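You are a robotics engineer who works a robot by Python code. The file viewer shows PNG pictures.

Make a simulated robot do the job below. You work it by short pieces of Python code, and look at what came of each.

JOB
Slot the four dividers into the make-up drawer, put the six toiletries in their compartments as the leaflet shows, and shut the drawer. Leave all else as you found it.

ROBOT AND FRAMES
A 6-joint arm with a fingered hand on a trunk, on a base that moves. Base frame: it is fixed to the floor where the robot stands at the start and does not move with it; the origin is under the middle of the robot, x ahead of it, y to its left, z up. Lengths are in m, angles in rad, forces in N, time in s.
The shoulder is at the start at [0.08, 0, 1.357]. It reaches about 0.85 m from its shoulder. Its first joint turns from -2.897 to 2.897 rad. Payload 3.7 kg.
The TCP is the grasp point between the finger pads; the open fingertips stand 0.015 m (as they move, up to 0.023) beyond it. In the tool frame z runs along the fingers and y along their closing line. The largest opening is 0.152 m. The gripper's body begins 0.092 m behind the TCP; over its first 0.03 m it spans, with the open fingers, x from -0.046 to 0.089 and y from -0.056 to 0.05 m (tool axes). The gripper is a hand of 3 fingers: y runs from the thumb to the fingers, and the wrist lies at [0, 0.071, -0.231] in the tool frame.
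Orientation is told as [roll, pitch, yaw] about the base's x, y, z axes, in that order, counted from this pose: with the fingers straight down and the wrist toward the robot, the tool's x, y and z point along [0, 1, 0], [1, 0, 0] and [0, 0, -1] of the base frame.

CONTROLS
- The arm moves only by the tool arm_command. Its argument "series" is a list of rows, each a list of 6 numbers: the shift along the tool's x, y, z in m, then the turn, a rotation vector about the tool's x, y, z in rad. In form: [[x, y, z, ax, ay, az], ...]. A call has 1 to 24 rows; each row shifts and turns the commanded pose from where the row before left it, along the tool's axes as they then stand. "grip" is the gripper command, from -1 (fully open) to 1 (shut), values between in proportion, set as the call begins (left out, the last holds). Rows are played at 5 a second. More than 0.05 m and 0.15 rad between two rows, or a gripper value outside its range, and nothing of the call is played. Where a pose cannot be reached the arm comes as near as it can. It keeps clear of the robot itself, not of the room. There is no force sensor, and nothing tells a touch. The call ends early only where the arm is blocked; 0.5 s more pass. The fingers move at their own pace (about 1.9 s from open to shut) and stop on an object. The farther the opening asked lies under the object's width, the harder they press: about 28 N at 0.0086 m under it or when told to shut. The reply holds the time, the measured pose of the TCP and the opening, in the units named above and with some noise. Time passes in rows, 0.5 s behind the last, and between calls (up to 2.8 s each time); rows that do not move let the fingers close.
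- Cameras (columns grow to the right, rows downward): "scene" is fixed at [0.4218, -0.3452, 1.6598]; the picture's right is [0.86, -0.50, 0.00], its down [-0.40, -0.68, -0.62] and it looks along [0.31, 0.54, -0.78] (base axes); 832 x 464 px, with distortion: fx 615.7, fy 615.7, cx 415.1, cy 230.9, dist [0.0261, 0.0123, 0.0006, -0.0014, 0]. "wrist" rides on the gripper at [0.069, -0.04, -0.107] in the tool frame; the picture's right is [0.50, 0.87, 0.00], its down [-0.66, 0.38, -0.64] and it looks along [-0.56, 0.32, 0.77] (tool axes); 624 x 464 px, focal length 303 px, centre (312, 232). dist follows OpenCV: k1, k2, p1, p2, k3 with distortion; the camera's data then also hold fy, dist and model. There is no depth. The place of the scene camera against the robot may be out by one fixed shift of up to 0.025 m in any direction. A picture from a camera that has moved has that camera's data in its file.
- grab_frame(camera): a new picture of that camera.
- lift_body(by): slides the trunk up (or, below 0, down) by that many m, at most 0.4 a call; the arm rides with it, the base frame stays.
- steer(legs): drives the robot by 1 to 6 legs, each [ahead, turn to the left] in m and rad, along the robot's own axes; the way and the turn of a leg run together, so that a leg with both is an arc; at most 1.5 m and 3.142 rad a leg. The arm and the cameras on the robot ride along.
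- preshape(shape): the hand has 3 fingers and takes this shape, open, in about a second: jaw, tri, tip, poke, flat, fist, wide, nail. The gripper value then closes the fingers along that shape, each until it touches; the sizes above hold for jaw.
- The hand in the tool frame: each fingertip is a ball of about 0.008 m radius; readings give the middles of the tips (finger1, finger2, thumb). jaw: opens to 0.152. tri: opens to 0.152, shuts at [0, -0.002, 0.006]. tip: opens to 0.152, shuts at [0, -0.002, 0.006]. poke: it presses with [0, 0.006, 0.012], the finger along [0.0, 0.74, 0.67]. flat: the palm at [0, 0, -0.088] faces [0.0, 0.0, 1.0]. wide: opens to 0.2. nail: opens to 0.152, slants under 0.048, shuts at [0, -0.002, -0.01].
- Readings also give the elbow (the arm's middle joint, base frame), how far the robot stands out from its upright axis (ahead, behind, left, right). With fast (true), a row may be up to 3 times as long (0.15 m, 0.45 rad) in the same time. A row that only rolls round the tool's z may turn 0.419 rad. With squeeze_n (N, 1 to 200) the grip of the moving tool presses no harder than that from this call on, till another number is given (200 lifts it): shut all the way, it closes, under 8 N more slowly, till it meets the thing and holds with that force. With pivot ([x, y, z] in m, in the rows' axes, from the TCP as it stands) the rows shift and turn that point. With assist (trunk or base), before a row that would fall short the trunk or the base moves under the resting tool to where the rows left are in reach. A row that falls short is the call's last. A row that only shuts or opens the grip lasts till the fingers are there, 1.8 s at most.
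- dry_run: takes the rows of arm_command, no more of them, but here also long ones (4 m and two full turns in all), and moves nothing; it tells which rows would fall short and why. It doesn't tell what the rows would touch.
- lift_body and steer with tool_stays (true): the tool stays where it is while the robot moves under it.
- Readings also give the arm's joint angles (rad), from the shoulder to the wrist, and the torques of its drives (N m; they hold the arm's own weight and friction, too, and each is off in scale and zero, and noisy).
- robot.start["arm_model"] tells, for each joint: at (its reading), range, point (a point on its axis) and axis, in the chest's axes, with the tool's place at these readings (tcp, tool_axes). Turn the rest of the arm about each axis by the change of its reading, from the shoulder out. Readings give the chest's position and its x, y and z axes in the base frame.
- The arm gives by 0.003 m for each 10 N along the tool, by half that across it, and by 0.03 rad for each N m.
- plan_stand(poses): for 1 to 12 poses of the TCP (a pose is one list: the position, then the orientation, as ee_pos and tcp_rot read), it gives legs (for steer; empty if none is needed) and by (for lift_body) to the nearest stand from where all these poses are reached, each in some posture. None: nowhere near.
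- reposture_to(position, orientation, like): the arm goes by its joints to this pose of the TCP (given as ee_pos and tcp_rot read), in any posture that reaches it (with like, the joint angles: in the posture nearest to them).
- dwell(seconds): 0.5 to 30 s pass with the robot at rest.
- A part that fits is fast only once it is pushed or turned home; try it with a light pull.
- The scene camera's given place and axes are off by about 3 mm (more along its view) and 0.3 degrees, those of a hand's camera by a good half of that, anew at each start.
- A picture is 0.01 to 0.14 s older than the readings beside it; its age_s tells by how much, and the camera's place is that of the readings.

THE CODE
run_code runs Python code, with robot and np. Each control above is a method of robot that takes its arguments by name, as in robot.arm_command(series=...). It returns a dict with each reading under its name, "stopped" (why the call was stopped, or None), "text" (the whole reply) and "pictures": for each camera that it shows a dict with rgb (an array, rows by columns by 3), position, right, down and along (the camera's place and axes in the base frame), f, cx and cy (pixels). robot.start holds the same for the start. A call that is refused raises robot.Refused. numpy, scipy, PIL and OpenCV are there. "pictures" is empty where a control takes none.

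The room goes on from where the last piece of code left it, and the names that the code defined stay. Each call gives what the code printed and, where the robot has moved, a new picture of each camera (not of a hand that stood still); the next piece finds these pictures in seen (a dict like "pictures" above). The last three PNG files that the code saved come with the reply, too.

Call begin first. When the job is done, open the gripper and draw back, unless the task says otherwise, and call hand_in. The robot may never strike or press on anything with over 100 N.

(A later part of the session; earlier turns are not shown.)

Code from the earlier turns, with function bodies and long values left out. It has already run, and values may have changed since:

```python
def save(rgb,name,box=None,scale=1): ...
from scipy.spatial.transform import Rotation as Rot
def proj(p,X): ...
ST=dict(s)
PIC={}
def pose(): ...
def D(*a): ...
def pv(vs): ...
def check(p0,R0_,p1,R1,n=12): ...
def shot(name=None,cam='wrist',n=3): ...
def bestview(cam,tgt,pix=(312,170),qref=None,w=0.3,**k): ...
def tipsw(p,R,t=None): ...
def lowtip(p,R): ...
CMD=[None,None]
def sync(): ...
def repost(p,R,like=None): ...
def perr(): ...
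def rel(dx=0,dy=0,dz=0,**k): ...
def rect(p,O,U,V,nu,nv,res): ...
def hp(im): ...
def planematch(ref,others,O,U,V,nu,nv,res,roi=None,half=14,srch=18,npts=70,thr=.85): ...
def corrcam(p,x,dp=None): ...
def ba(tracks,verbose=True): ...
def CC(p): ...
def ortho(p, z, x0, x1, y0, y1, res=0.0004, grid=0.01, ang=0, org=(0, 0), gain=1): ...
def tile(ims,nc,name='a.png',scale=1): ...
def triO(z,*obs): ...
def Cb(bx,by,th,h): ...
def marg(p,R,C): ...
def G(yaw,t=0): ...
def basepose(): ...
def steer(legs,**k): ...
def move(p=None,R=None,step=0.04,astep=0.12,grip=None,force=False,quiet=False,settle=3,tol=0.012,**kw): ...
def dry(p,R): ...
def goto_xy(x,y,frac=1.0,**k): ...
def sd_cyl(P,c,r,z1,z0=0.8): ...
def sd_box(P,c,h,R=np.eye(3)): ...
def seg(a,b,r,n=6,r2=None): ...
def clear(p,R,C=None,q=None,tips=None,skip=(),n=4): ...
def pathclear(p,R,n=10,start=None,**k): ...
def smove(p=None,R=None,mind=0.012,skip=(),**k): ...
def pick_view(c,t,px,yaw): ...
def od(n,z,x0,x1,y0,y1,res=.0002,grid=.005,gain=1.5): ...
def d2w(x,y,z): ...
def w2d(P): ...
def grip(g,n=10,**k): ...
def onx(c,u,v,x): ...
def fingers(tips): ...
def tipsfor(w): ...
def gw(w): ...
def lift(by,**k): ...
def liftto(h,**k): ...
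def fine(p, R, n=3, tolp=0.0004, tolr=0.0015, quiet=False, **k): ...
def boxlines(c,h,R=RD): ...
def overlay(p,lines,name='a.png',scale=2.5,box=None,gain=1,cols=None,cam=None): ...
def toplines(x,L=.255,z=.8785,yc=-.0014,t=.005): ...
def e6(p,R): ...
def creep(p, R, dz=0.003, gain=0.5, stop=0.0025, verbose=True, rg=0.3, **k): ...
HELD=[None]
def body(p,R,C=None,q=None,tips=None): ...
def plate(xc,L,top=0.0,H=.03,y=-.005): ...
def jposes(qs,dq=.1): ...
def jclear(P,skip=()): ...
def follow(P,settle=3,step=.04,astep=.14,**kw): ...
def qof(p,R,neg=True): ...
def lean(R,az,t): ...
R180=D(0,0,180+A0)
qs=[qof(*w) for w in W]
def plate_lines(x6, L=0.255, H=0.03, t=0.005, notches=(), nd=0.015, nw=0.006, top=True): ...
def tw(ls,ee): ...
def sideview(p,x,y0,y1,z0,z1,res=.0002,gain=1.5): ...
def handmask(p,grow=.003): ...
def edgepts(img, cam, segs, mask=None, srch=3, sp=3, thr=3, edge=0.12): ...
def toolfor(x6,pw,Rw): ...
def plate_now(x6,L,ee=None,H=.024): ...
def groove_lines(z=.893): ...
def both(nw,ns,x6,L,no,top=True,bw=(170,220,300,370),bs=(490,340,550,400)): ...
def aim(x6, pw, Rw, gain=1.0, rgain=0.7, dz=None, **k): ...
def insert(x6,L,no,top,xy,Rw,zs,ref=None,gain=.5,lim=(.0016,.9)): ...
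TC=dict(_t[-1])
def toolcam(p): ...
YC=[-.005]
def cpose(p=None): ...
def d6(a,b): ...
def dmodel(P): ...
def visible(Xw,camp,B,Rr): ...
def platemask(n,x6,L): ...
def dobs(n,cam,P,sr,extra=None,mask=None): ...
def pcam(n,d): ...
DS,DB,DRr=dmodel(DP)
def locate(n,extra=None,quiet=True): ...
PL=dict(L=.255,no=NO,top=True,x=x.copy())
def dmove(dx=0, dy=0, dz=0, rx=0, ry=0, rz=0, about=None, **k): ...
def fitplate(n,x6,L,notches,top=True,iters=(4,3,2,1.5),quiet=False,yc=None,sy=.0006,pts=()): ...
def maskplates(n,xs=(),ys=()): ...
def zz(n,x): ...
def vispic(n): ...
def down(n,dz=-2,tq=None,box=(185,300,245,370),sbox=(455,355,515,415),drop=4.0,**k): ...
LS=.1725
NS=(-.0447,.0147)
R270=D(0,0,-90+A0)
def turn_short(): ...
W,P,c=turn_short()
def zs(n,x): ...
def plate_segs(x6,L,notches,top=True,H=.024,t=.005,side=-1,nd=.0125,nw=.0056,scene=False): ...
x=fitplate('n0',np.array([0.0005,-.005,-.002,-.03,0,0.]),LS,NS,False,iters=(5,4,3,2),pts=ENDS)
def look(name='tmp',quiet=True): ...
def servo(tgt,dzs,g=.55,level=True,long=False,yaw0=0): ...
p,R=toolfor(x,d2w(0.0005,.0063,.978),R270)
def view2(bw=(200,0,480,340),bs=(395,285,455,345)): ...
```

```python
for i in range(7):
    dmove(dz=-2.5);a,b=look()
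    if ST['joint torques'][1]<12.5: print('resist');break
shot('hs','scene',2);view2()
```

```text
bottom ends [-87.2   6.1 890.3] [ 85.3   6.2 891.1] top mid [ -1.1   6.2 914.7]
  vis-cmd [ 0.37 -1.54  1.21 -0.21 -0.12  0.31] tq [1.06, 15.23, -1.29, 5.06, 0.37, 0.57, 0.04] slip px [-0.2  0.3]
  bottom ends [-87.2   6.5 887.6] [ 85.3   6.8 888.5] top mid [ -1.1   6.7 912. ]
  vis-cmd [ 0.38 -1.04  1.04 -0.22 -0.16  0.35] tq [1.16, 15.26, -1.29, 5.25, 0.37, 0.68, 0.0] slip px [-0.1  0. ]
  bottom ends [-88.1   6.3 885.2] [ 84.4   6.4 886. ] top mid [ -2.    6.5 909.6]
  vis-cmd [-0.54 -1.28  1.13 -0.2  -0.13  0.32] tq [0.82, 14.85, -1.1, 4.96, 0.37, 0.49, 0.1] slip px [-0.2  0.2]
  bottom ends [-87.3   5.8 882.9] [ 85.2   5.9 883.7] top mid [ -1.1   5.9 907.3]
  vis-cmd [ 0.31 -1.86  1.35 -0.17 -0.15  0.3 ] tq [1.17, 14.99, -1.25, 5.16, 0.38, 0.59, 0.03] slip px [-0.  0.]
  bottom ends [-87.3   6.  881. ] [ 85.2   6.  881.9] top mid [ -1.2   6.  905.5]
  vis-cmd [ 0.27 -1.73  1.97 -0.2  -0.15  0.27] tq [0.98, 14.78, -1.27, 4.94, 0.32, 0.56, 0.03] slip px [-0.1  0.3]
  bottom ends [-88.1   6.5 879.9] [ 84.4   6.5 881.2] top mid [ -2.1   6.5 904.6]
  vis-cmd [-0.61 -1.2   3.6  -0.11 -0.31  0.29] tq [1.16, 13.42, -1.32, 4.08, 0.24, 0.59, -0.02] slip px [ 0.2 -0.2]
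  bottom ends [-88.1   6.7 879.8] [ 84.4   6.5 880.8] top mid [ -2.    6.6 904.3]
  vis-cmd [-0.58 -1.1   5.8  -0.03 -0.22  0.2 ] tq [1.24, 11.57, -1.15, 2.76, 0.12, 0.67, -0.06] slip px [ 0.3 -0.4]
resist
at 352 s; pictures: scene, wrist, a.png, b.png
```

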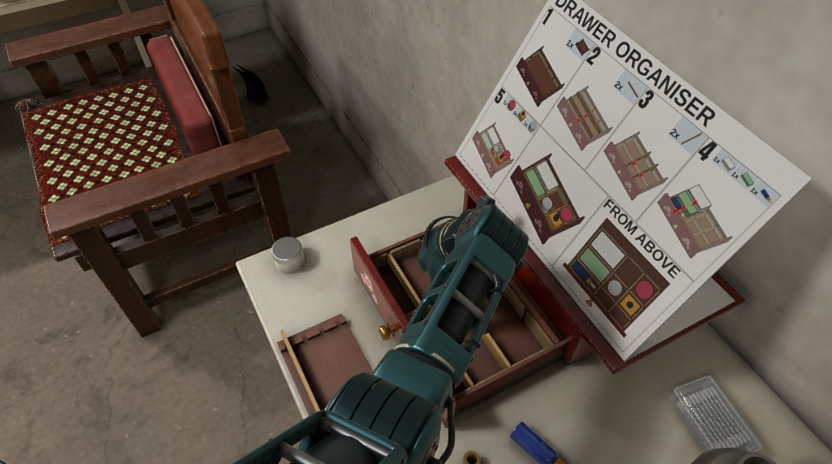

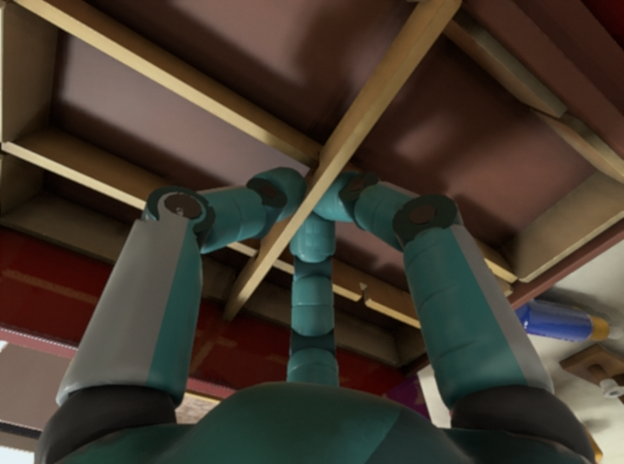

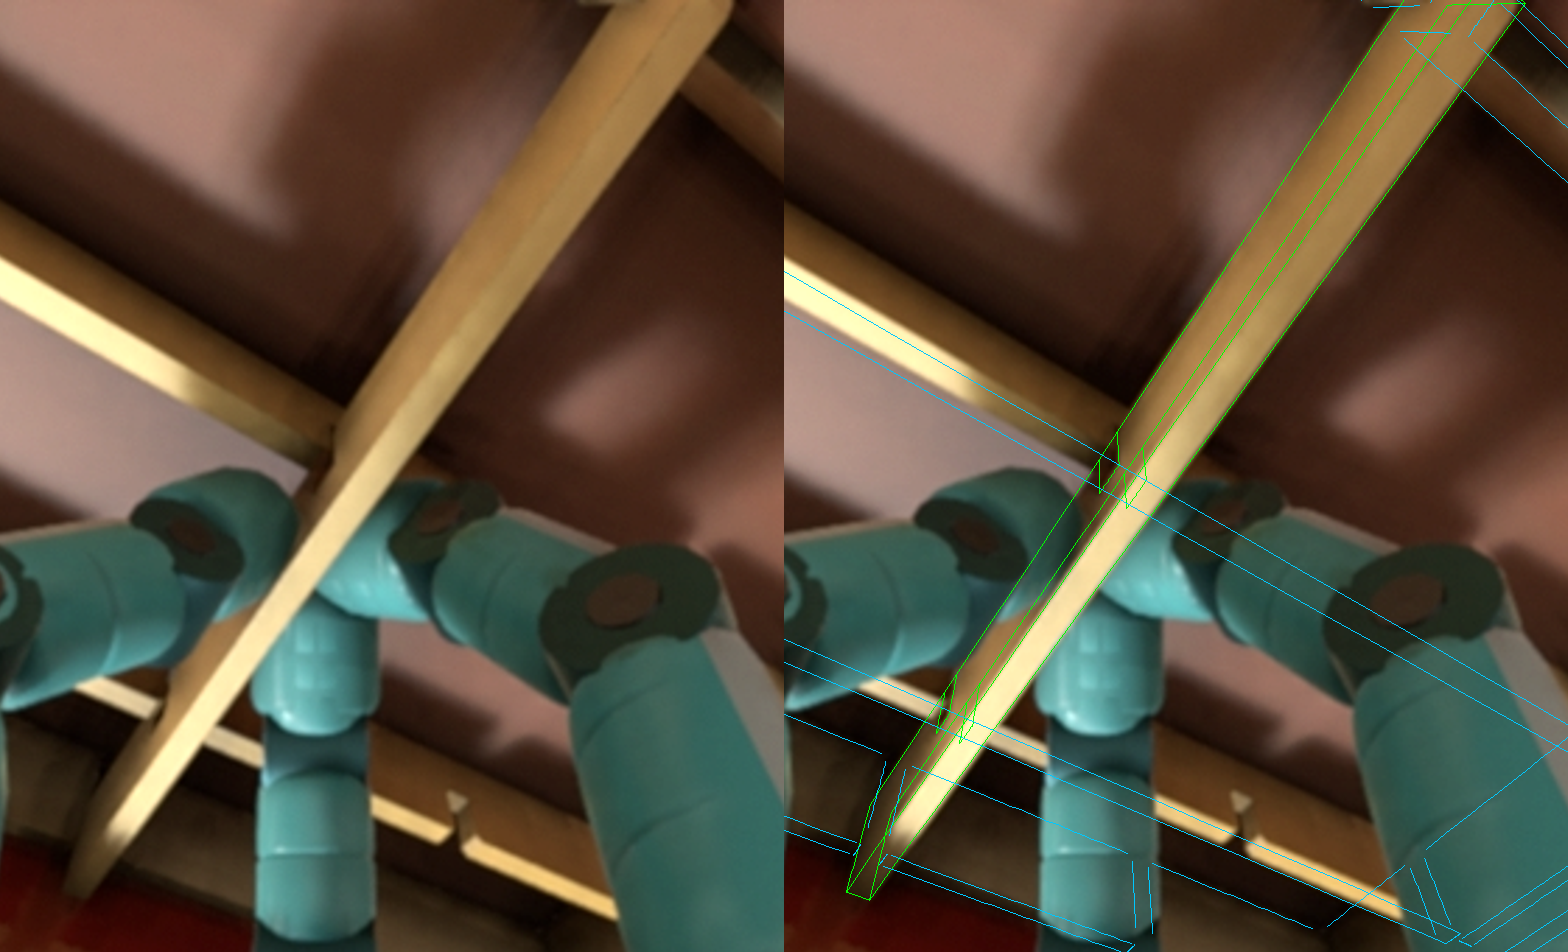

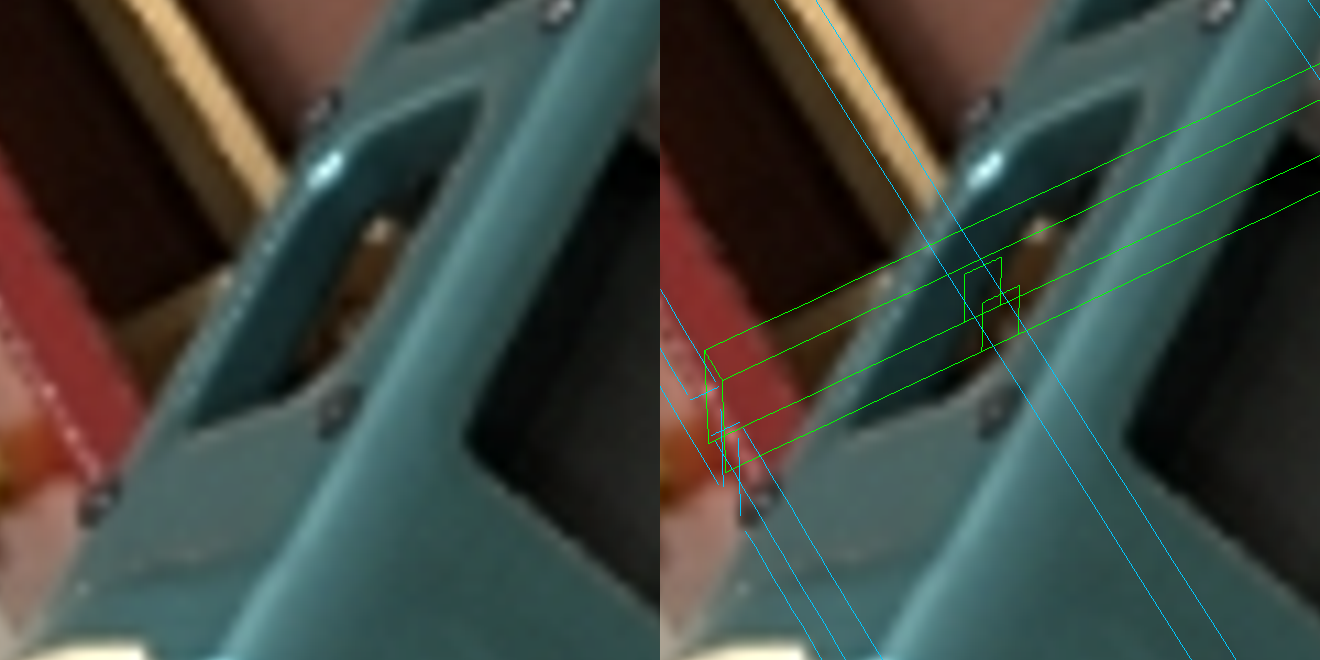

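```python
print(w2d(CMD[0]),ST['fingertips'])
dmove(dz=9.5);print(ST['joint torques'],w2d(cpose()[0]))
grip(gw(.02),6);dmove(dz=15,step=.004)
shot('n1');ee=locate('n1',maskplates('n1',PL['xs'],[.0063]),False);PIC['n1']['ee']=ee
def crosslines(y,z): return [(d2w(-.003-LS/2,y+s*.0024,z),d2w(-.003+LS/2,y+s*.0024,z)) for s in(-1,1)]
overlay(vispic('n1'),crosslines(.0063,.8895)+crosslines(.0063,.902),'a.png',3.3,(180,0,520,340),1.5,[(0,255,0)]*2+[(255,0,0)]*2)
```

```text
[-0.002   0.0029  0.8949] [[0.0053, 0.0031, 0.0047], [-0.0056, 0.003, 0.0034], [0.0, -0.0121, 0.0063]]
[0.43, 14.21, -0.99, 4.43, 0.61, 0.02, 0.31] [-0.0027  0.0009  0.9047]
w 0.0192 [[0.0169, 0.0093, 0.0057], [-0.0166, 0.0093, 0.0062], [0.0002, -0.0184, 0.0066]]
locate [ 0.4 -0.7  0.4  1.3 -0.3  1.9] 368
at 359 s; pictures: scene, wrist, a.png
```

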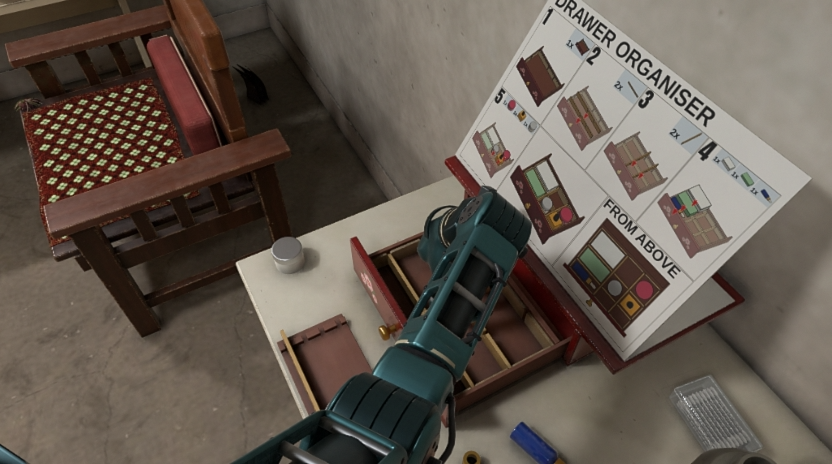

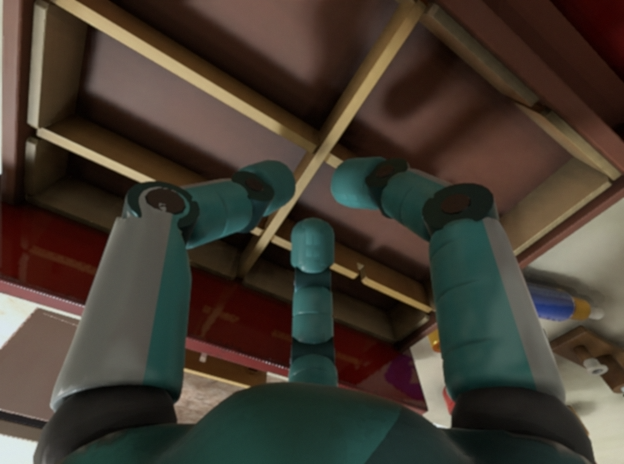

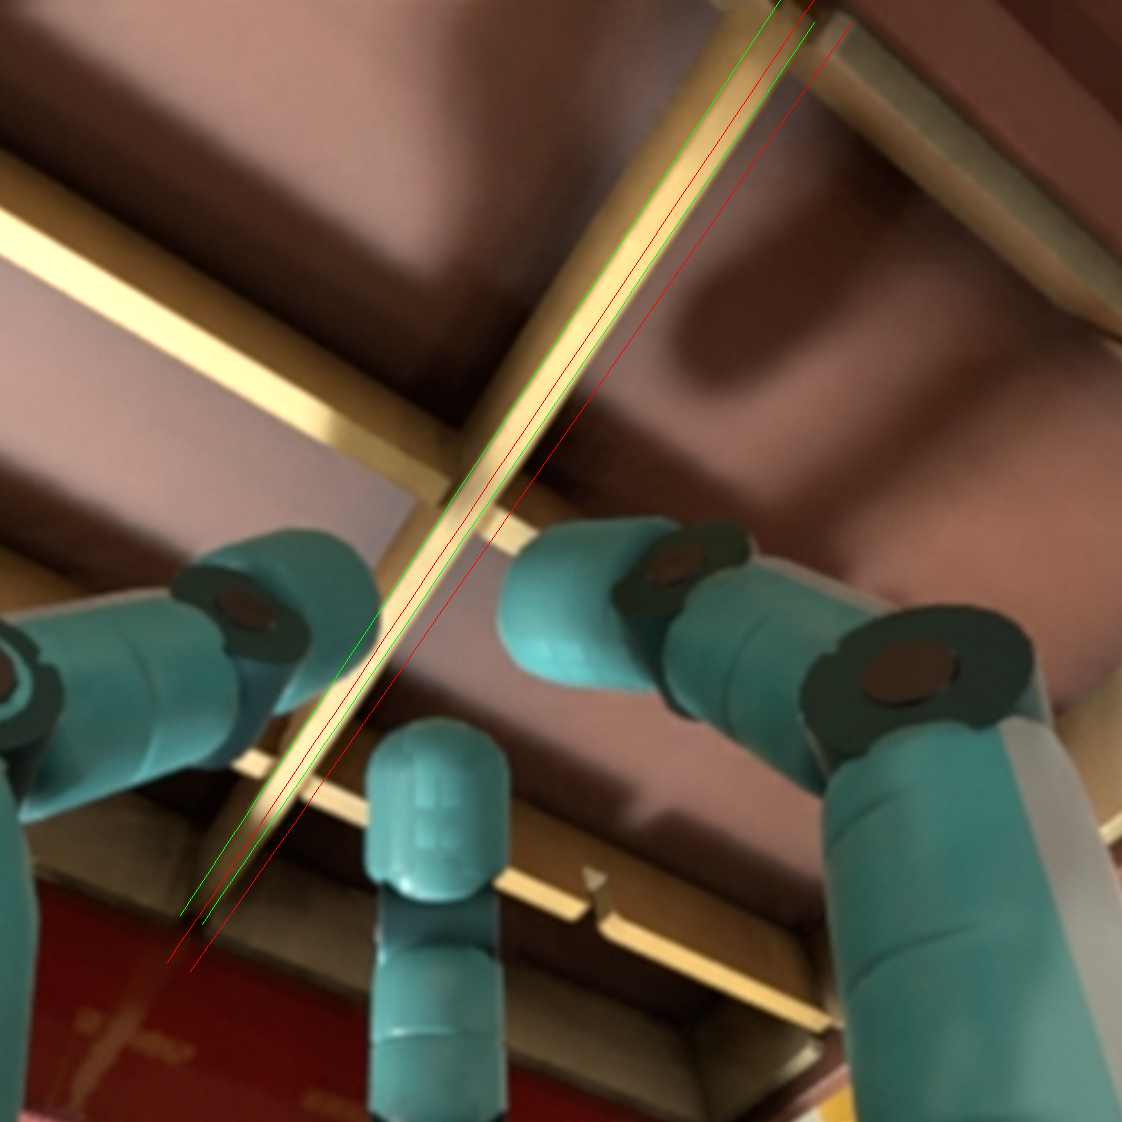

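```python
HELD[0]=None;PL['ys']=[.0063]
def press(p,R,n=7,dz=-1.5,drop=3.5):
    move(p,R,step=.006,quiet=True);t0=ST['joint torques'][1]
    for i in range(n):
        dmove(dz=dz);e=cpose();print('z %.1f'%(e[0][2]*1000),d6(e,CMD)[:3],ST['joint torques'])
        if t0-ST['joint torques'][1]>drop: break
grip(1,5)
press(d2w(-.008,.0115,.906),R270,n=8)
dmove(dz=25,step=.006)
```

```text
w 0.0 [[0.0068, 0.0039, 0.006], [-0.0055, 0.0031, 0.0058], [0.0003, -0.006, 0.0058]]
z 906.0 [ 0.17 -1.83  1.46] [1.18, 13.79, -1.12, 4.27, 0.25, 0.21, 0.09]
z 905.9 [ 0.29 -1.66  2.86] [0.84, 12.58, -1.11, 3.83, 0.23, 0.31, 0.05]
z 905.8 [ 0.38 -1.37  4.27] [0.84, 12.75, -1.21, 3.4, 0.2, 0.6, -0.02]
z 905.0 [ 0.35 -1.21  5.03] [0.35, 10.8, -1.28, 2.62, 0.32, 0.18, 0.17]
at 368 s; pictures: scene, wrist
```

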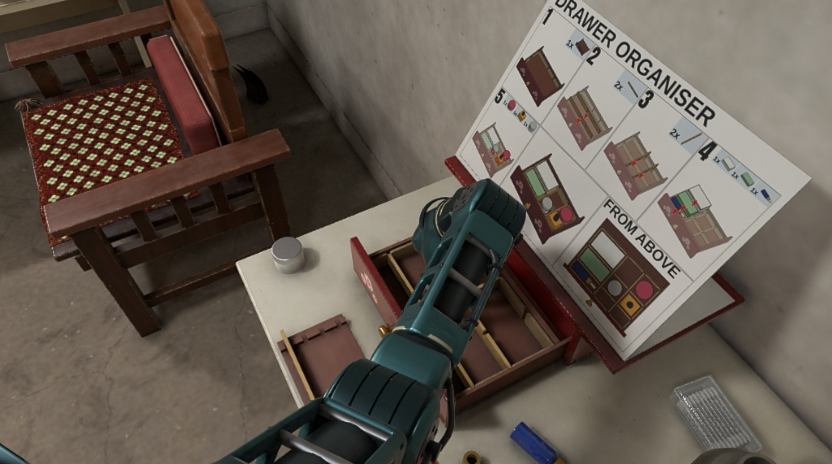

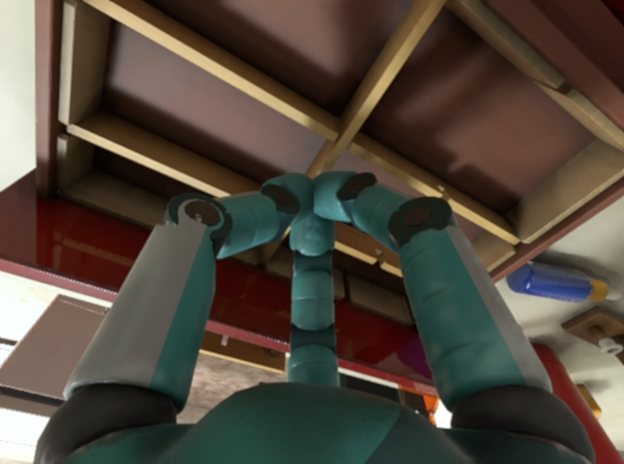

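```python
grip(gw(.022),4)
smove(d2w(-.02,.01,1.0),R270,quiet=True)
liftto(1.474)
Wb=[((.68,.05,1.04),lean(R270,40,10)),((.62,.08,1.05),lean(D(0,0,-35),45,35)),((.57,.11,1.07),lean(D(0,0,15),55,52)),((.57,.13,1.08),lean(D(0,0,58),58,62)),((.58,.11,1.08),lean(D(0,0,112),55,45)),((.56,.08,1.04),lean(D(0,0,165),55,18)),(d2w(-.249,.012,.98),R180)]
qs=[qof(*w) for w in Wb];P=jposes(qs,.11);c=jclear(P);print(c);assert c[0][0]>.02
smove(*Wb[0],quiet=True);follow(P)
smove(d2w(-.249,.012,.902),R180,step=.02,settle=5,mind=.005)
shot('p0');PIC['p0']['ee']=cpose(PIC['p0']);shot('is','scene',5)
print(d6(PIC['p0']['ee'],CMD))
save(od('p0',.878,-.27,-.21,-.1,.1,gain=1.2),'a.png')
overlay('is',[],'b.png',6,(370,220,580,400),1.3)
```

```text
w 0.0217 [[0.0175, 0.0095, 0.0058], [-0.018, 0.0097, 0.006], [0.0001, -0.0181, 0.0063]]
Traceback (most recent call last):
  File "code95", line 3, in <module>
    smove(d2w(-.02,.01,1.0),R270,quiet=True)
    ~~~~~^^^^^^^^^^^^^^^^^^^^^^^^^^^^^^^^^^^
  File "code36", line 52, in smove
    if c[0][0]<mind: raise Exception('clearance %s'%c)
                     ^^^^^^^^^^^^^^^^^^^^^^^^^^^^^^^^^
Exception: clearance [(0.011, 'fing', 'drawer'), (0.036, 'fing', 'front'), (0.049, 'fing', 'case'), (0.053, 'cam', 'leaflet')]
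at 370 s; pictures: scene, wrist
```

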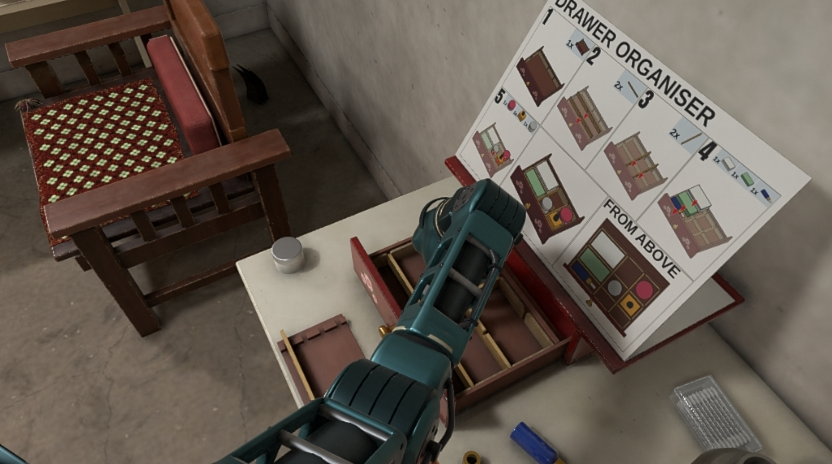

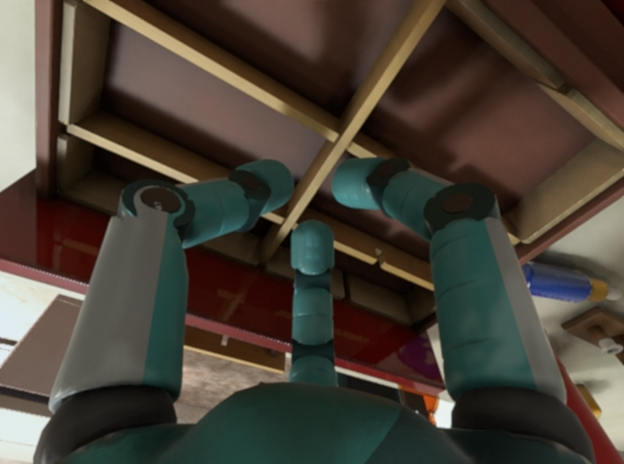

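```python
smove(d2w(-.02,.01,1.0),R270,quiet=True,mind=.005)
liftto(1.474)
Wb=[((.68,.05,1.04),lean(R270,40,10)),((.62,.08,1.05),lean(D(0,0,-35),45,35)),((.57,.11,1.07),lean(D(0,0,15),55,52)),((.57,.13,1.08),lean(D(0,0,58),58,62)),((.58,.11,1.08),lean(D(0,0,112),55,45)),((.56,.08,1.04),lean(D(0,0,165),55,18)),(d2w(-.249,.0,.98),R180)]
qs=[qof(*w) for w in Wb];P=jposes(qs,.11);c=jclear(P);print(c);assert c[0][0]>.02
smove(*Wb[0],quiet=True);follow(P)
smove(d2w(-.249,.0,.902),R180,step=.02,settle=5,mind=.005)
shot('p0');PIC['p0']['ee']=cpose(PIC['p0']);shot('is','scene',5)
print(d6(PIC['p0']['ee'],CMD))
save(od('p0',.878,-.27,-.21,-.1,.1,gain=1.2),'a.png')
overlay('is',[],'b.png',6,(370,220,580,400),1.3)
```

```text
t 372.4 ee [0.705, 0.0503, 1.0412] rpy deg [ -0.11  -0.29 -91.9 ] w 0.0217 q [0.021, 0.588, 0.0, 1.358, 0.536, -1.494, 2.306] chest [0.251, -0.3421, 1.4727] base [0.247, -0.3428, 0.642]
margin 0.6 [-0.0037  0.4013  0.      1.6367  0.5419 -1.4044  2.2854]
margin 0.37 [-0.0902  0.2337  0.      1.8464  0.7116 -1.6358  1.3339]
margin 0.2 [-0.2543  0.1663  0.      1.9781  0.4613 -1.8109  0.6187]
margin 0.26 [-0.4011  0.1476  0.      1.9871 -0.0105 -1.7508  0.0235]
margin 0.13 [-0.5323  0.2539  0.      1.9176 -0.6657 -1.8776 -0.8553]
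margin 0.36 [-0.5462  0.2495  0.      1.8474 -0.7616 -1.6432 -1.8258]
margin 0.28 [-0.6783  0.1933  0.      1.7632 -0.6883 -1.7293 -1.9849]
[(0.076, 'upper', 'flask'), (0.08, 'fing', 'front'), (0.081, 'fore', 'flask'), (0.087, 'fing', 'rack')]
err mm [-0.5 -1.5 -2.1] deg [0.07 0.29 0.14] t 383.3 ee [0.4747, 0.0458, 0.9779] rpy deg [ -0.06  -0.29 178.25] w 0.0217 q [-0.675, 0.188, 0.0, 1.765, -0.684, -1.724, -1.986] chest [0.2511, -0.3421, 1.4727] base [0.247, -0.3428, 0.642]
clear [(0.009, 'fing', 'rack'), (0.048, 'fing', 'table')]
err mm [ 0.3 -2.3  0.7] deg [0.07 0.28 0.15] t 385.2 ee [0.4754, 0.045, 0.9027] rpy deg [ -0.06  -0.29 178.25] w 0.0217 q [-0.674, 0.159, 0.0, 1.513, -0.675, -1.503, -1.81] chest [0.2508, -0.3421, 1.4728] base [0.247, -0.3428, 0.642]
[ 1.04 -4.09 -0.27  0.16  0.18  0.23]
at 385 s; pictures: scene, wrist, a.png, b.png
```

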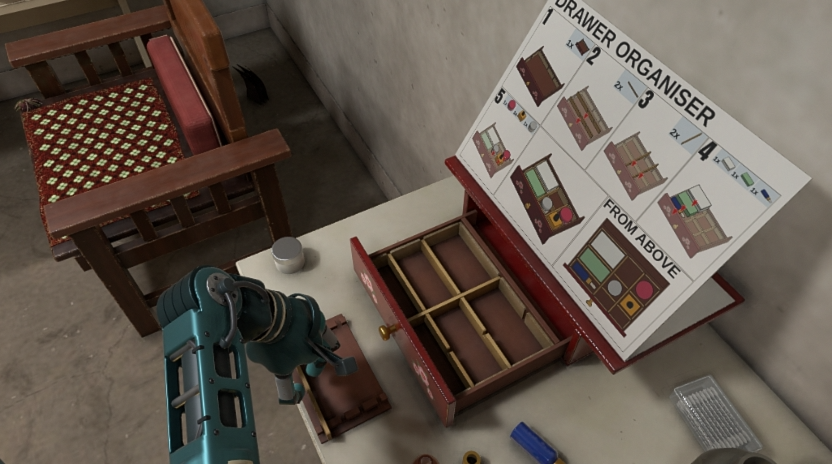

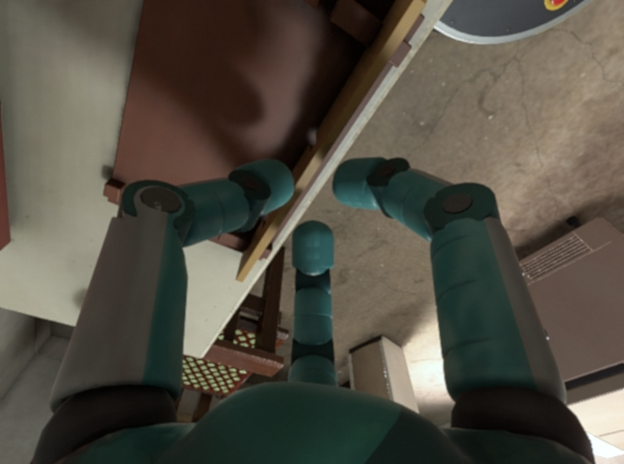

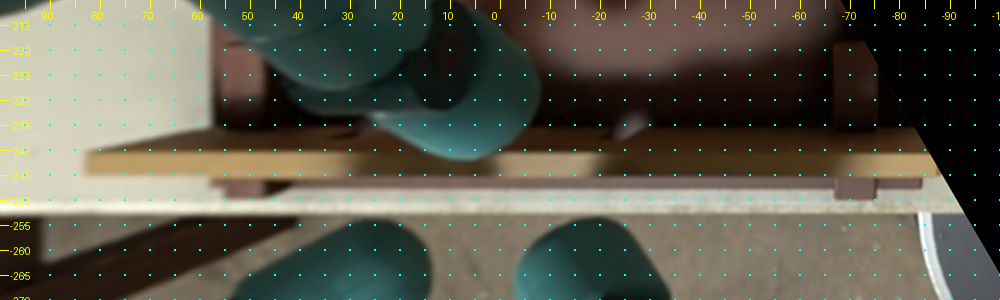

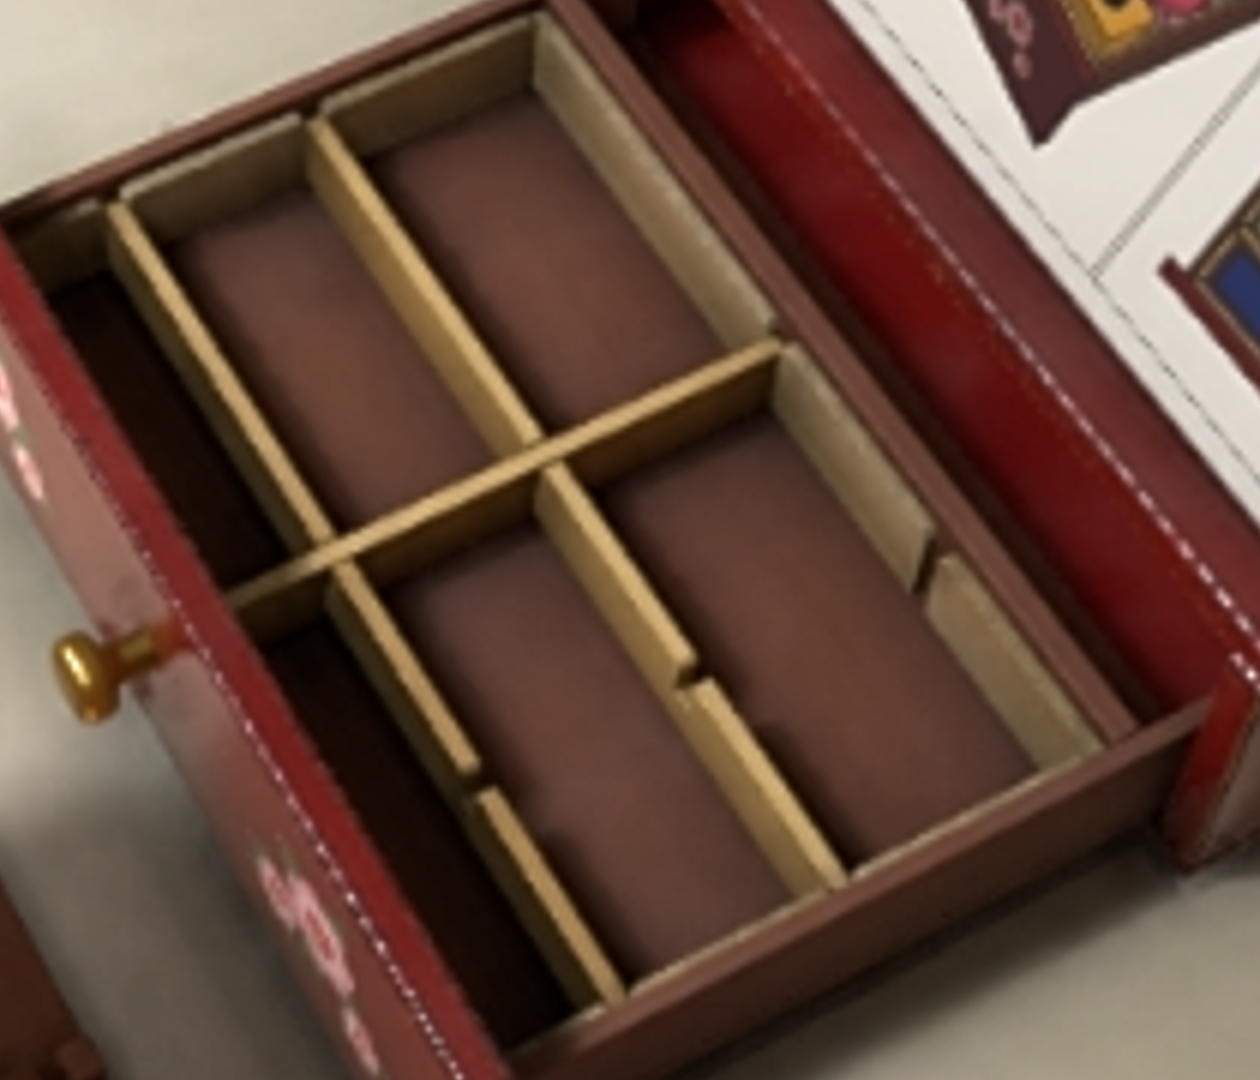

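```python
dmove(dy=1.2,dz=-10,rz=-.15,step=.003);dmove(dz=-15.7,step=.003);print(w2d(cpose()[0]),w2d(pose()[0]),ST['joint torques'])
dmove(grip=1,squeeze_n=20);grip(1,4)
tp=np.array(ST['fingertips']);YC[0]=(tp[2,1]+tp[:2,1].mean())/2
shot('p1');dmove(dz=9);dmove(dz=35,step=.006);shot('p2');print(ST['fingertips'],ST['gripper_width'])
x=np.array([0.0005,-.005,-.002,0,0,0.])
tile([overlay(n,plate_lines(x,L=LS,H=.024,notches=NS,nd=.0125,nw=.0056,top=False),None,2.5,(220,0,490,330),1.5,cam=TC) for n in['p1','p2']],2)
```

```text
[-0.248  -0.0009  0.8769] [-0.2489  0.      0.8772] [1.08, 8.75, -1.13, 5.08, -0.37, 0.07, -0.01]
w 0.0046 [[0.0058, 0.0034, 0.0046], [-0.006, 0.0035, 0.0048], [-0.0006, -0.012, 0.0068]]
[[0.0058, 0.0034, 0.0046], [-0.006, 0.0035, 0.0048], [-0.0006, -0.012, 0.0068]] 0.0046
at 396 s; pictures: scene, wrist, a.png
```

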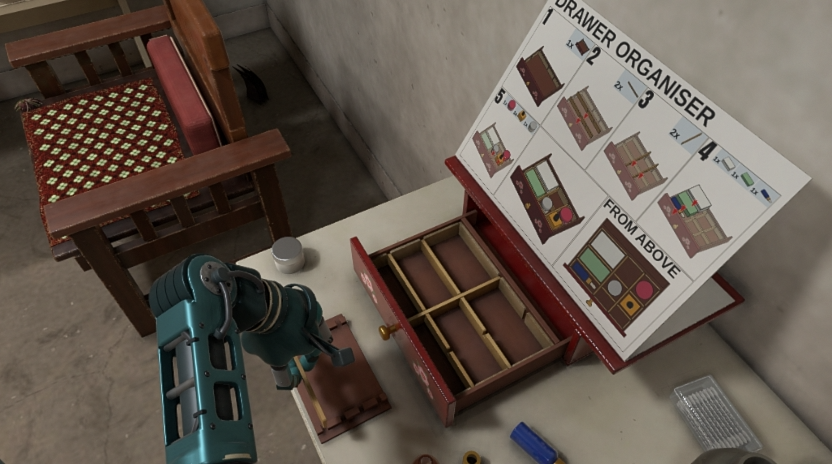

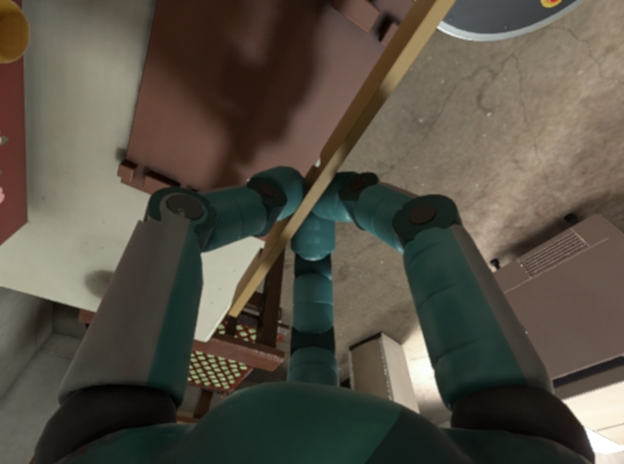

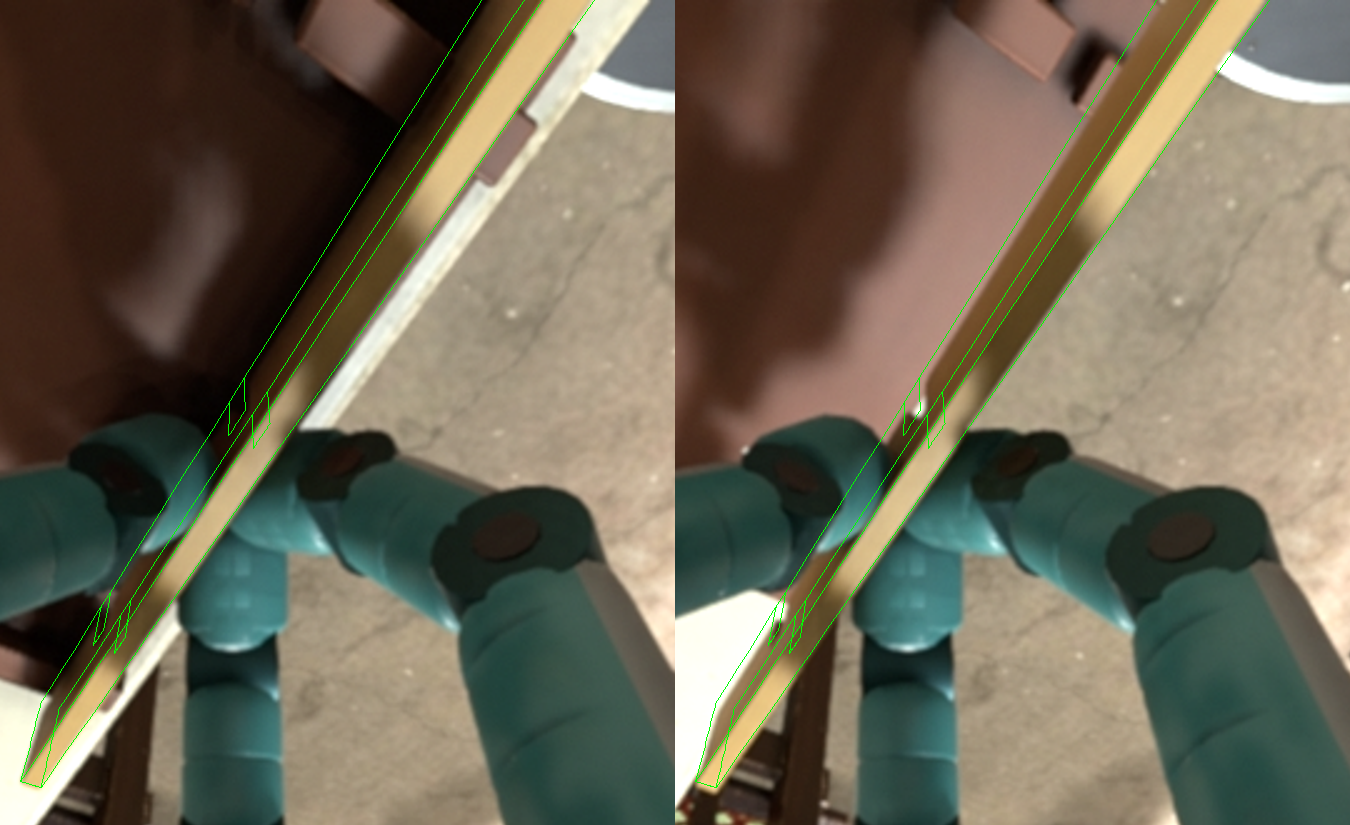

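```python
HELD[0]=plate(.0005,LS,top=-.002,H=.022)
W,P,c=turn_short()
assert c[0][0]>.02
move(*W[0],step=.015,quiet=True);follow(P)
liftto(1.445)
x=np.array([0.001,-.005,-.003,-.03,0,0.])
p,R=toolfor(x,d2w(0.0,-.0635,.99),R270);smove(p,R,step=.02,mind=.008)
shot('q0');shot('hs','scene',4)
x=fitplate('q0',x,LS,NS,False,iters=(5,4,3,2))
tile(zs('q0',x),3)
```

```text
margin 0.28 [-0.6784  0.1969  0.      1.7589 -0.6882 -1.7289 -1.9844]
margin 0.36 [-0.5455  0.2496  0.      1.8467 -0.7612 -1.6425 -1.8258]
margin 0.13 [-0.5316  0.254   0.      1.9169 -0.6652 -1.8769 -0.8554]
margin 0.26 [-0.4004  0.1478  0.      1.9864 -0.0101 -1.7503  0.023 ]
margin 0.2 [-0.2537  0.1666  0.      1.9772  0.4616 -1.8107  0.6181]
margin 0.37 [-0.0897  0.2341  0.      1.8453  0.7119 -1.6356  1.3332]
margin 0.6 [-0.0033  0.4017  0.      1.6354  0.5423 -1.404   2.2847]
49 [(0.05, 'held', 'front'), (0.071, 'held', 'knob'), (0.075, 'upper', 'flask'), (0.08, 'fore', 'flask')]
err mm [-0.6 -1.7 -1.7] deg [0.33 0.02 0.09] t 408.8 ee [0.6794, 0.0483, 1.0384] rpy deg [  7.45   6.99 -91.39] w 0.0044 q [0.0, 0.398, 0.0, 1.637, 0.548, -1.401, 2.281] chest [0.2508, -0.3422, 1.4728] base [0.247, -0.3428, 0.642]
t 410.4 ee [0.679, 0.0495, 1.0109] rpy deg [  7.56   6.76 -91.33] w 0.0048 q [-0.002, 0.398, 0.0, 1.639, 0.546, -1.403, 2.281] chest [0.2518, -0.3423, 1.4453] base [0.247, -0.3428, 0.642]
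clear [(0.013, 'held', 'case'), (0.02, 'held', 'leaflet')]
err mm [-1.6  0.5  0.1] deg [-0.18 -0.22  0.11] t 412.0 ee [0.7191, -0.0288, 0.987] rpy deg [  0.23   1.55 -91.79] w 0.0048 q [0.199, 0.475, 0.0, 1.454, 0.63, -1.55, 2.152] chest [0.2515, -0.342, 1.4453] base [0.247, -0.3428, 0.642]
plate mm [ 0.72 -5.04 -2.28] deg [-2.37 -0.24 -0.33] t 4.97 n 261
at 412 s; pictures: scene, wrist, a.png
```

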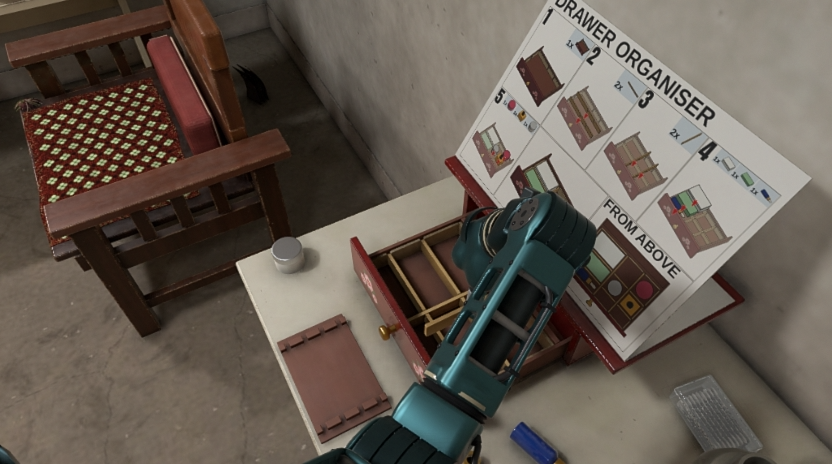

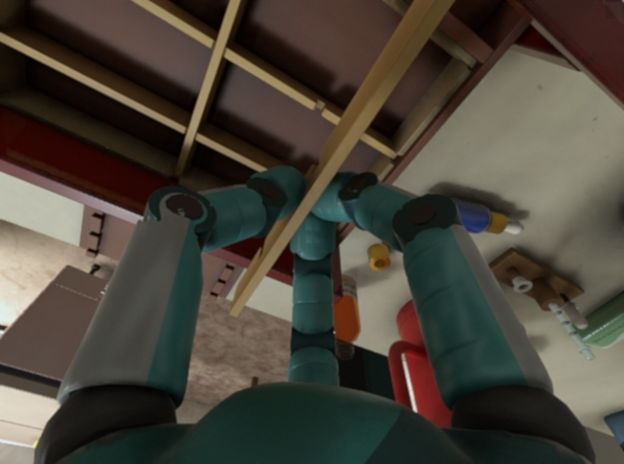

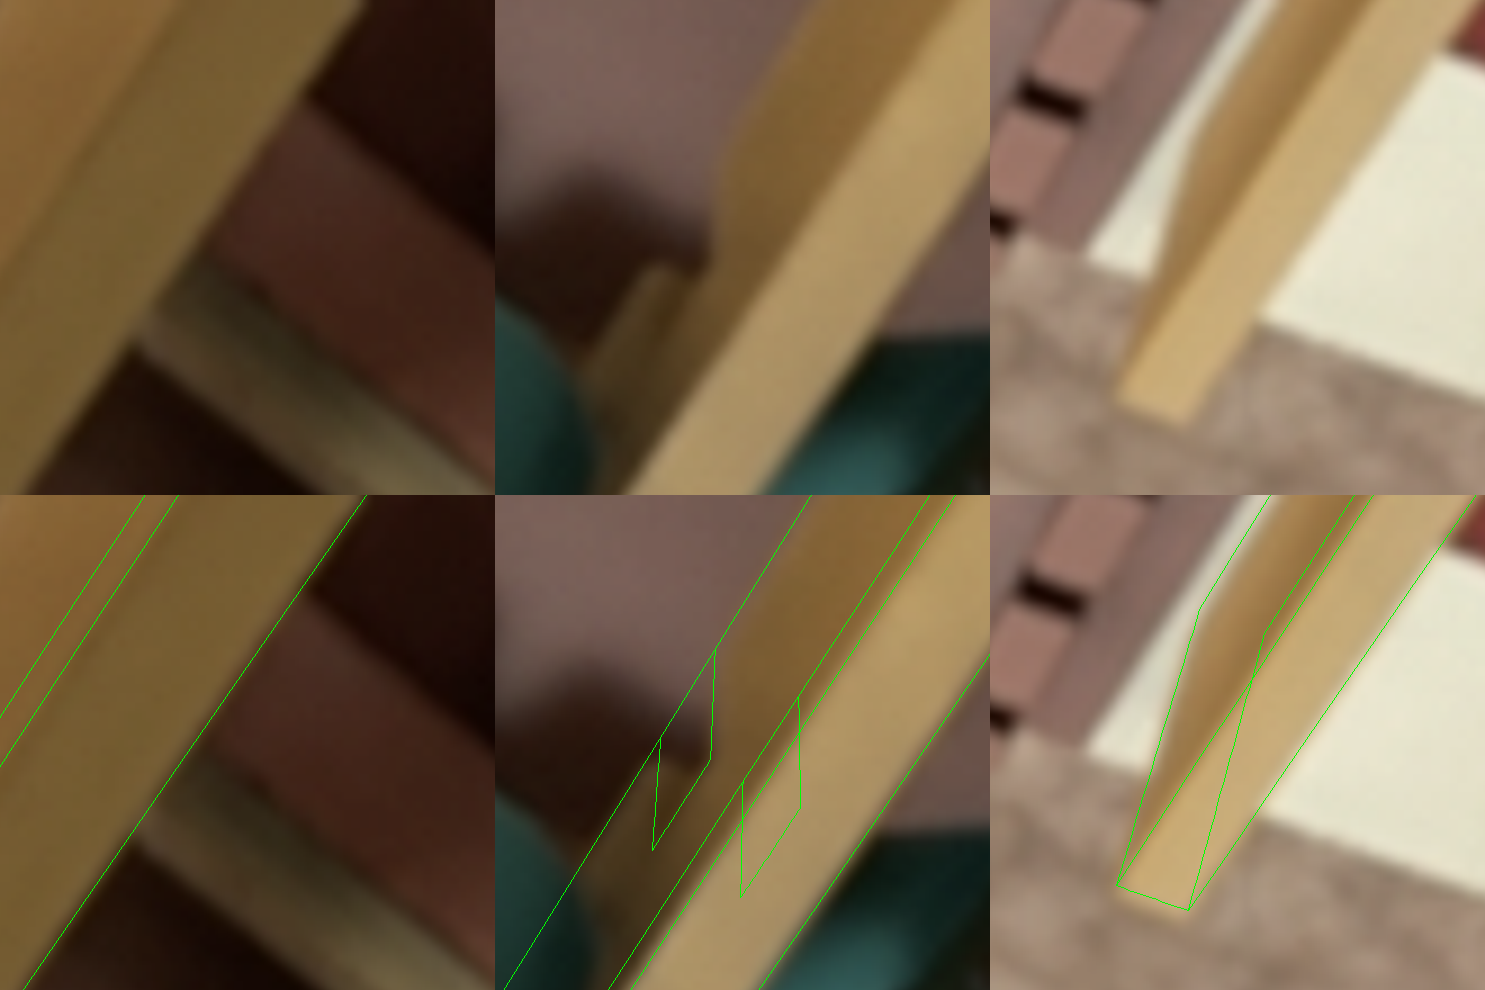

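```python
x=fitplate('q0',x,LS,NS,False,iters=(4,3,2),pts=[((-LS/2+.0015,0,0),(232.5,315.7))])
PL.update(x=x);print('bottom middle x',(x[:3]+Rot.from_rotvec(x[3:]).as_matrix()@[0,0,.024])*1000)
ee=locate('q0',platemask('q0',x,LS)|maskplates('q0',PL['xs'],PL['ys']),False);plate_now(x,LS,ee)
ls=tw(plate_lines(x,L=LS,H=.024,notches=NS,nd=.0125,nw=.0056,top=False),ee)
tile([overlay('hs',l,None,14,(415,300,465,345),1.3) for l in([],ls)],2,'c.png')
p,R=toolfor(x,d2w(0.001,-.0628,.978),R270);move(p,R,step=.005,astep=.02)
servo((0.8,-63.4),[-6,-12,-14,-12])
shot('hs','scene',4);view2(bs=(420,320,480,380))
```

```text
plate mm [ 1.47 -5.6  -4.19] deg [-2.53 -0.4  -0.36] t 4.87 n 257
bottom middle x [ 1.3038 -4.5369 19.7858]
locate [ 0.1 -0.2  0.1 -0.1  0.5  1.7] 130
  bottom ends [-86.  -64.7 968.1] [ 86.5 -63.2 967.7] top mid [  0.3 -63.5 991.9]
err mm [-0.1 -2.6 -0.5] deg [ 0.12  0.28 -0.04] t 413.3 ee [0.7212, -0.0317, 0.9731] rpy deg [  0.11   2.64 -92.3 ] w 0.0048 q [0.213, 0.457, 0.0, 1.426, 0.651, -1.504, 2.121] chest [0.2519, -0.3423, 1.4453] base [0.247, -0.3428, 0.642]
  bottom ends [-84.5 -65.7 954.6] [ 88.  -65.7 954. ] top mid [  1.9 -65.8 978.3]
  vis-cmd [ 0.73 -3.    0.3   0.17  0.21 -0.01] tq [0.9, 14.12, -1.25, 5.13, 0.41, 0.52, 0.09] slip px [-0.3  0.1]
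  bottom ends [-84.8 -62.3 949.6] [ 87.7 -62.5 948.9] top mid [  1.5 -62.4 973.2]
  vis-cmd [ 1.05 -0.93  1.24  0.13  0.28 -0.05] tq [1.02, 13.2, -1.22, 5.07, 0.43, 0.56, 0.08] slip px [-0.3  0.1]
  bottom ends [-85.1 -63.1 936.8] [ 87.4 -63.3 937.4] top mid [  1.1 -63.1 961.1]
  vis-cmd [ 0.99 -1.08  1.1  -0.09 -0.02 -0.11] tq [0.87, 13.26, -1.49, 5.01, 0.42, 0.56, 0.04] slip px [-0.2  0.3]
  bottom ends [-86.2 -63.7 922.3] [ 86.3 -63.8 923.1] top mid [ -0.  -63.7 946.7]
  vis-cmd [ 0.04 -1.45  0.71 -0.12 -0.16 -0.1 ] tq [1.04, 13.23, -1.22, 5.17, 0.41, 0.5, 0.06] slip px [-0.1  0.2]
  bottom ends [-86.3 -63.3 911.2] [ 86.2 -63.5 910.8] top mid [  0.  -63.4 935. ]
  vis-cmd [-0.38 -1.36  1.    0.11  0.13 -0.14] tq [1.2, 13.92, -1.16, 4.8, 0.48, 0.37, 0.01] slip px [-0.1  0.2]
at 422 s; pictures: scene, wrist, c.png, a.png, b.png
```

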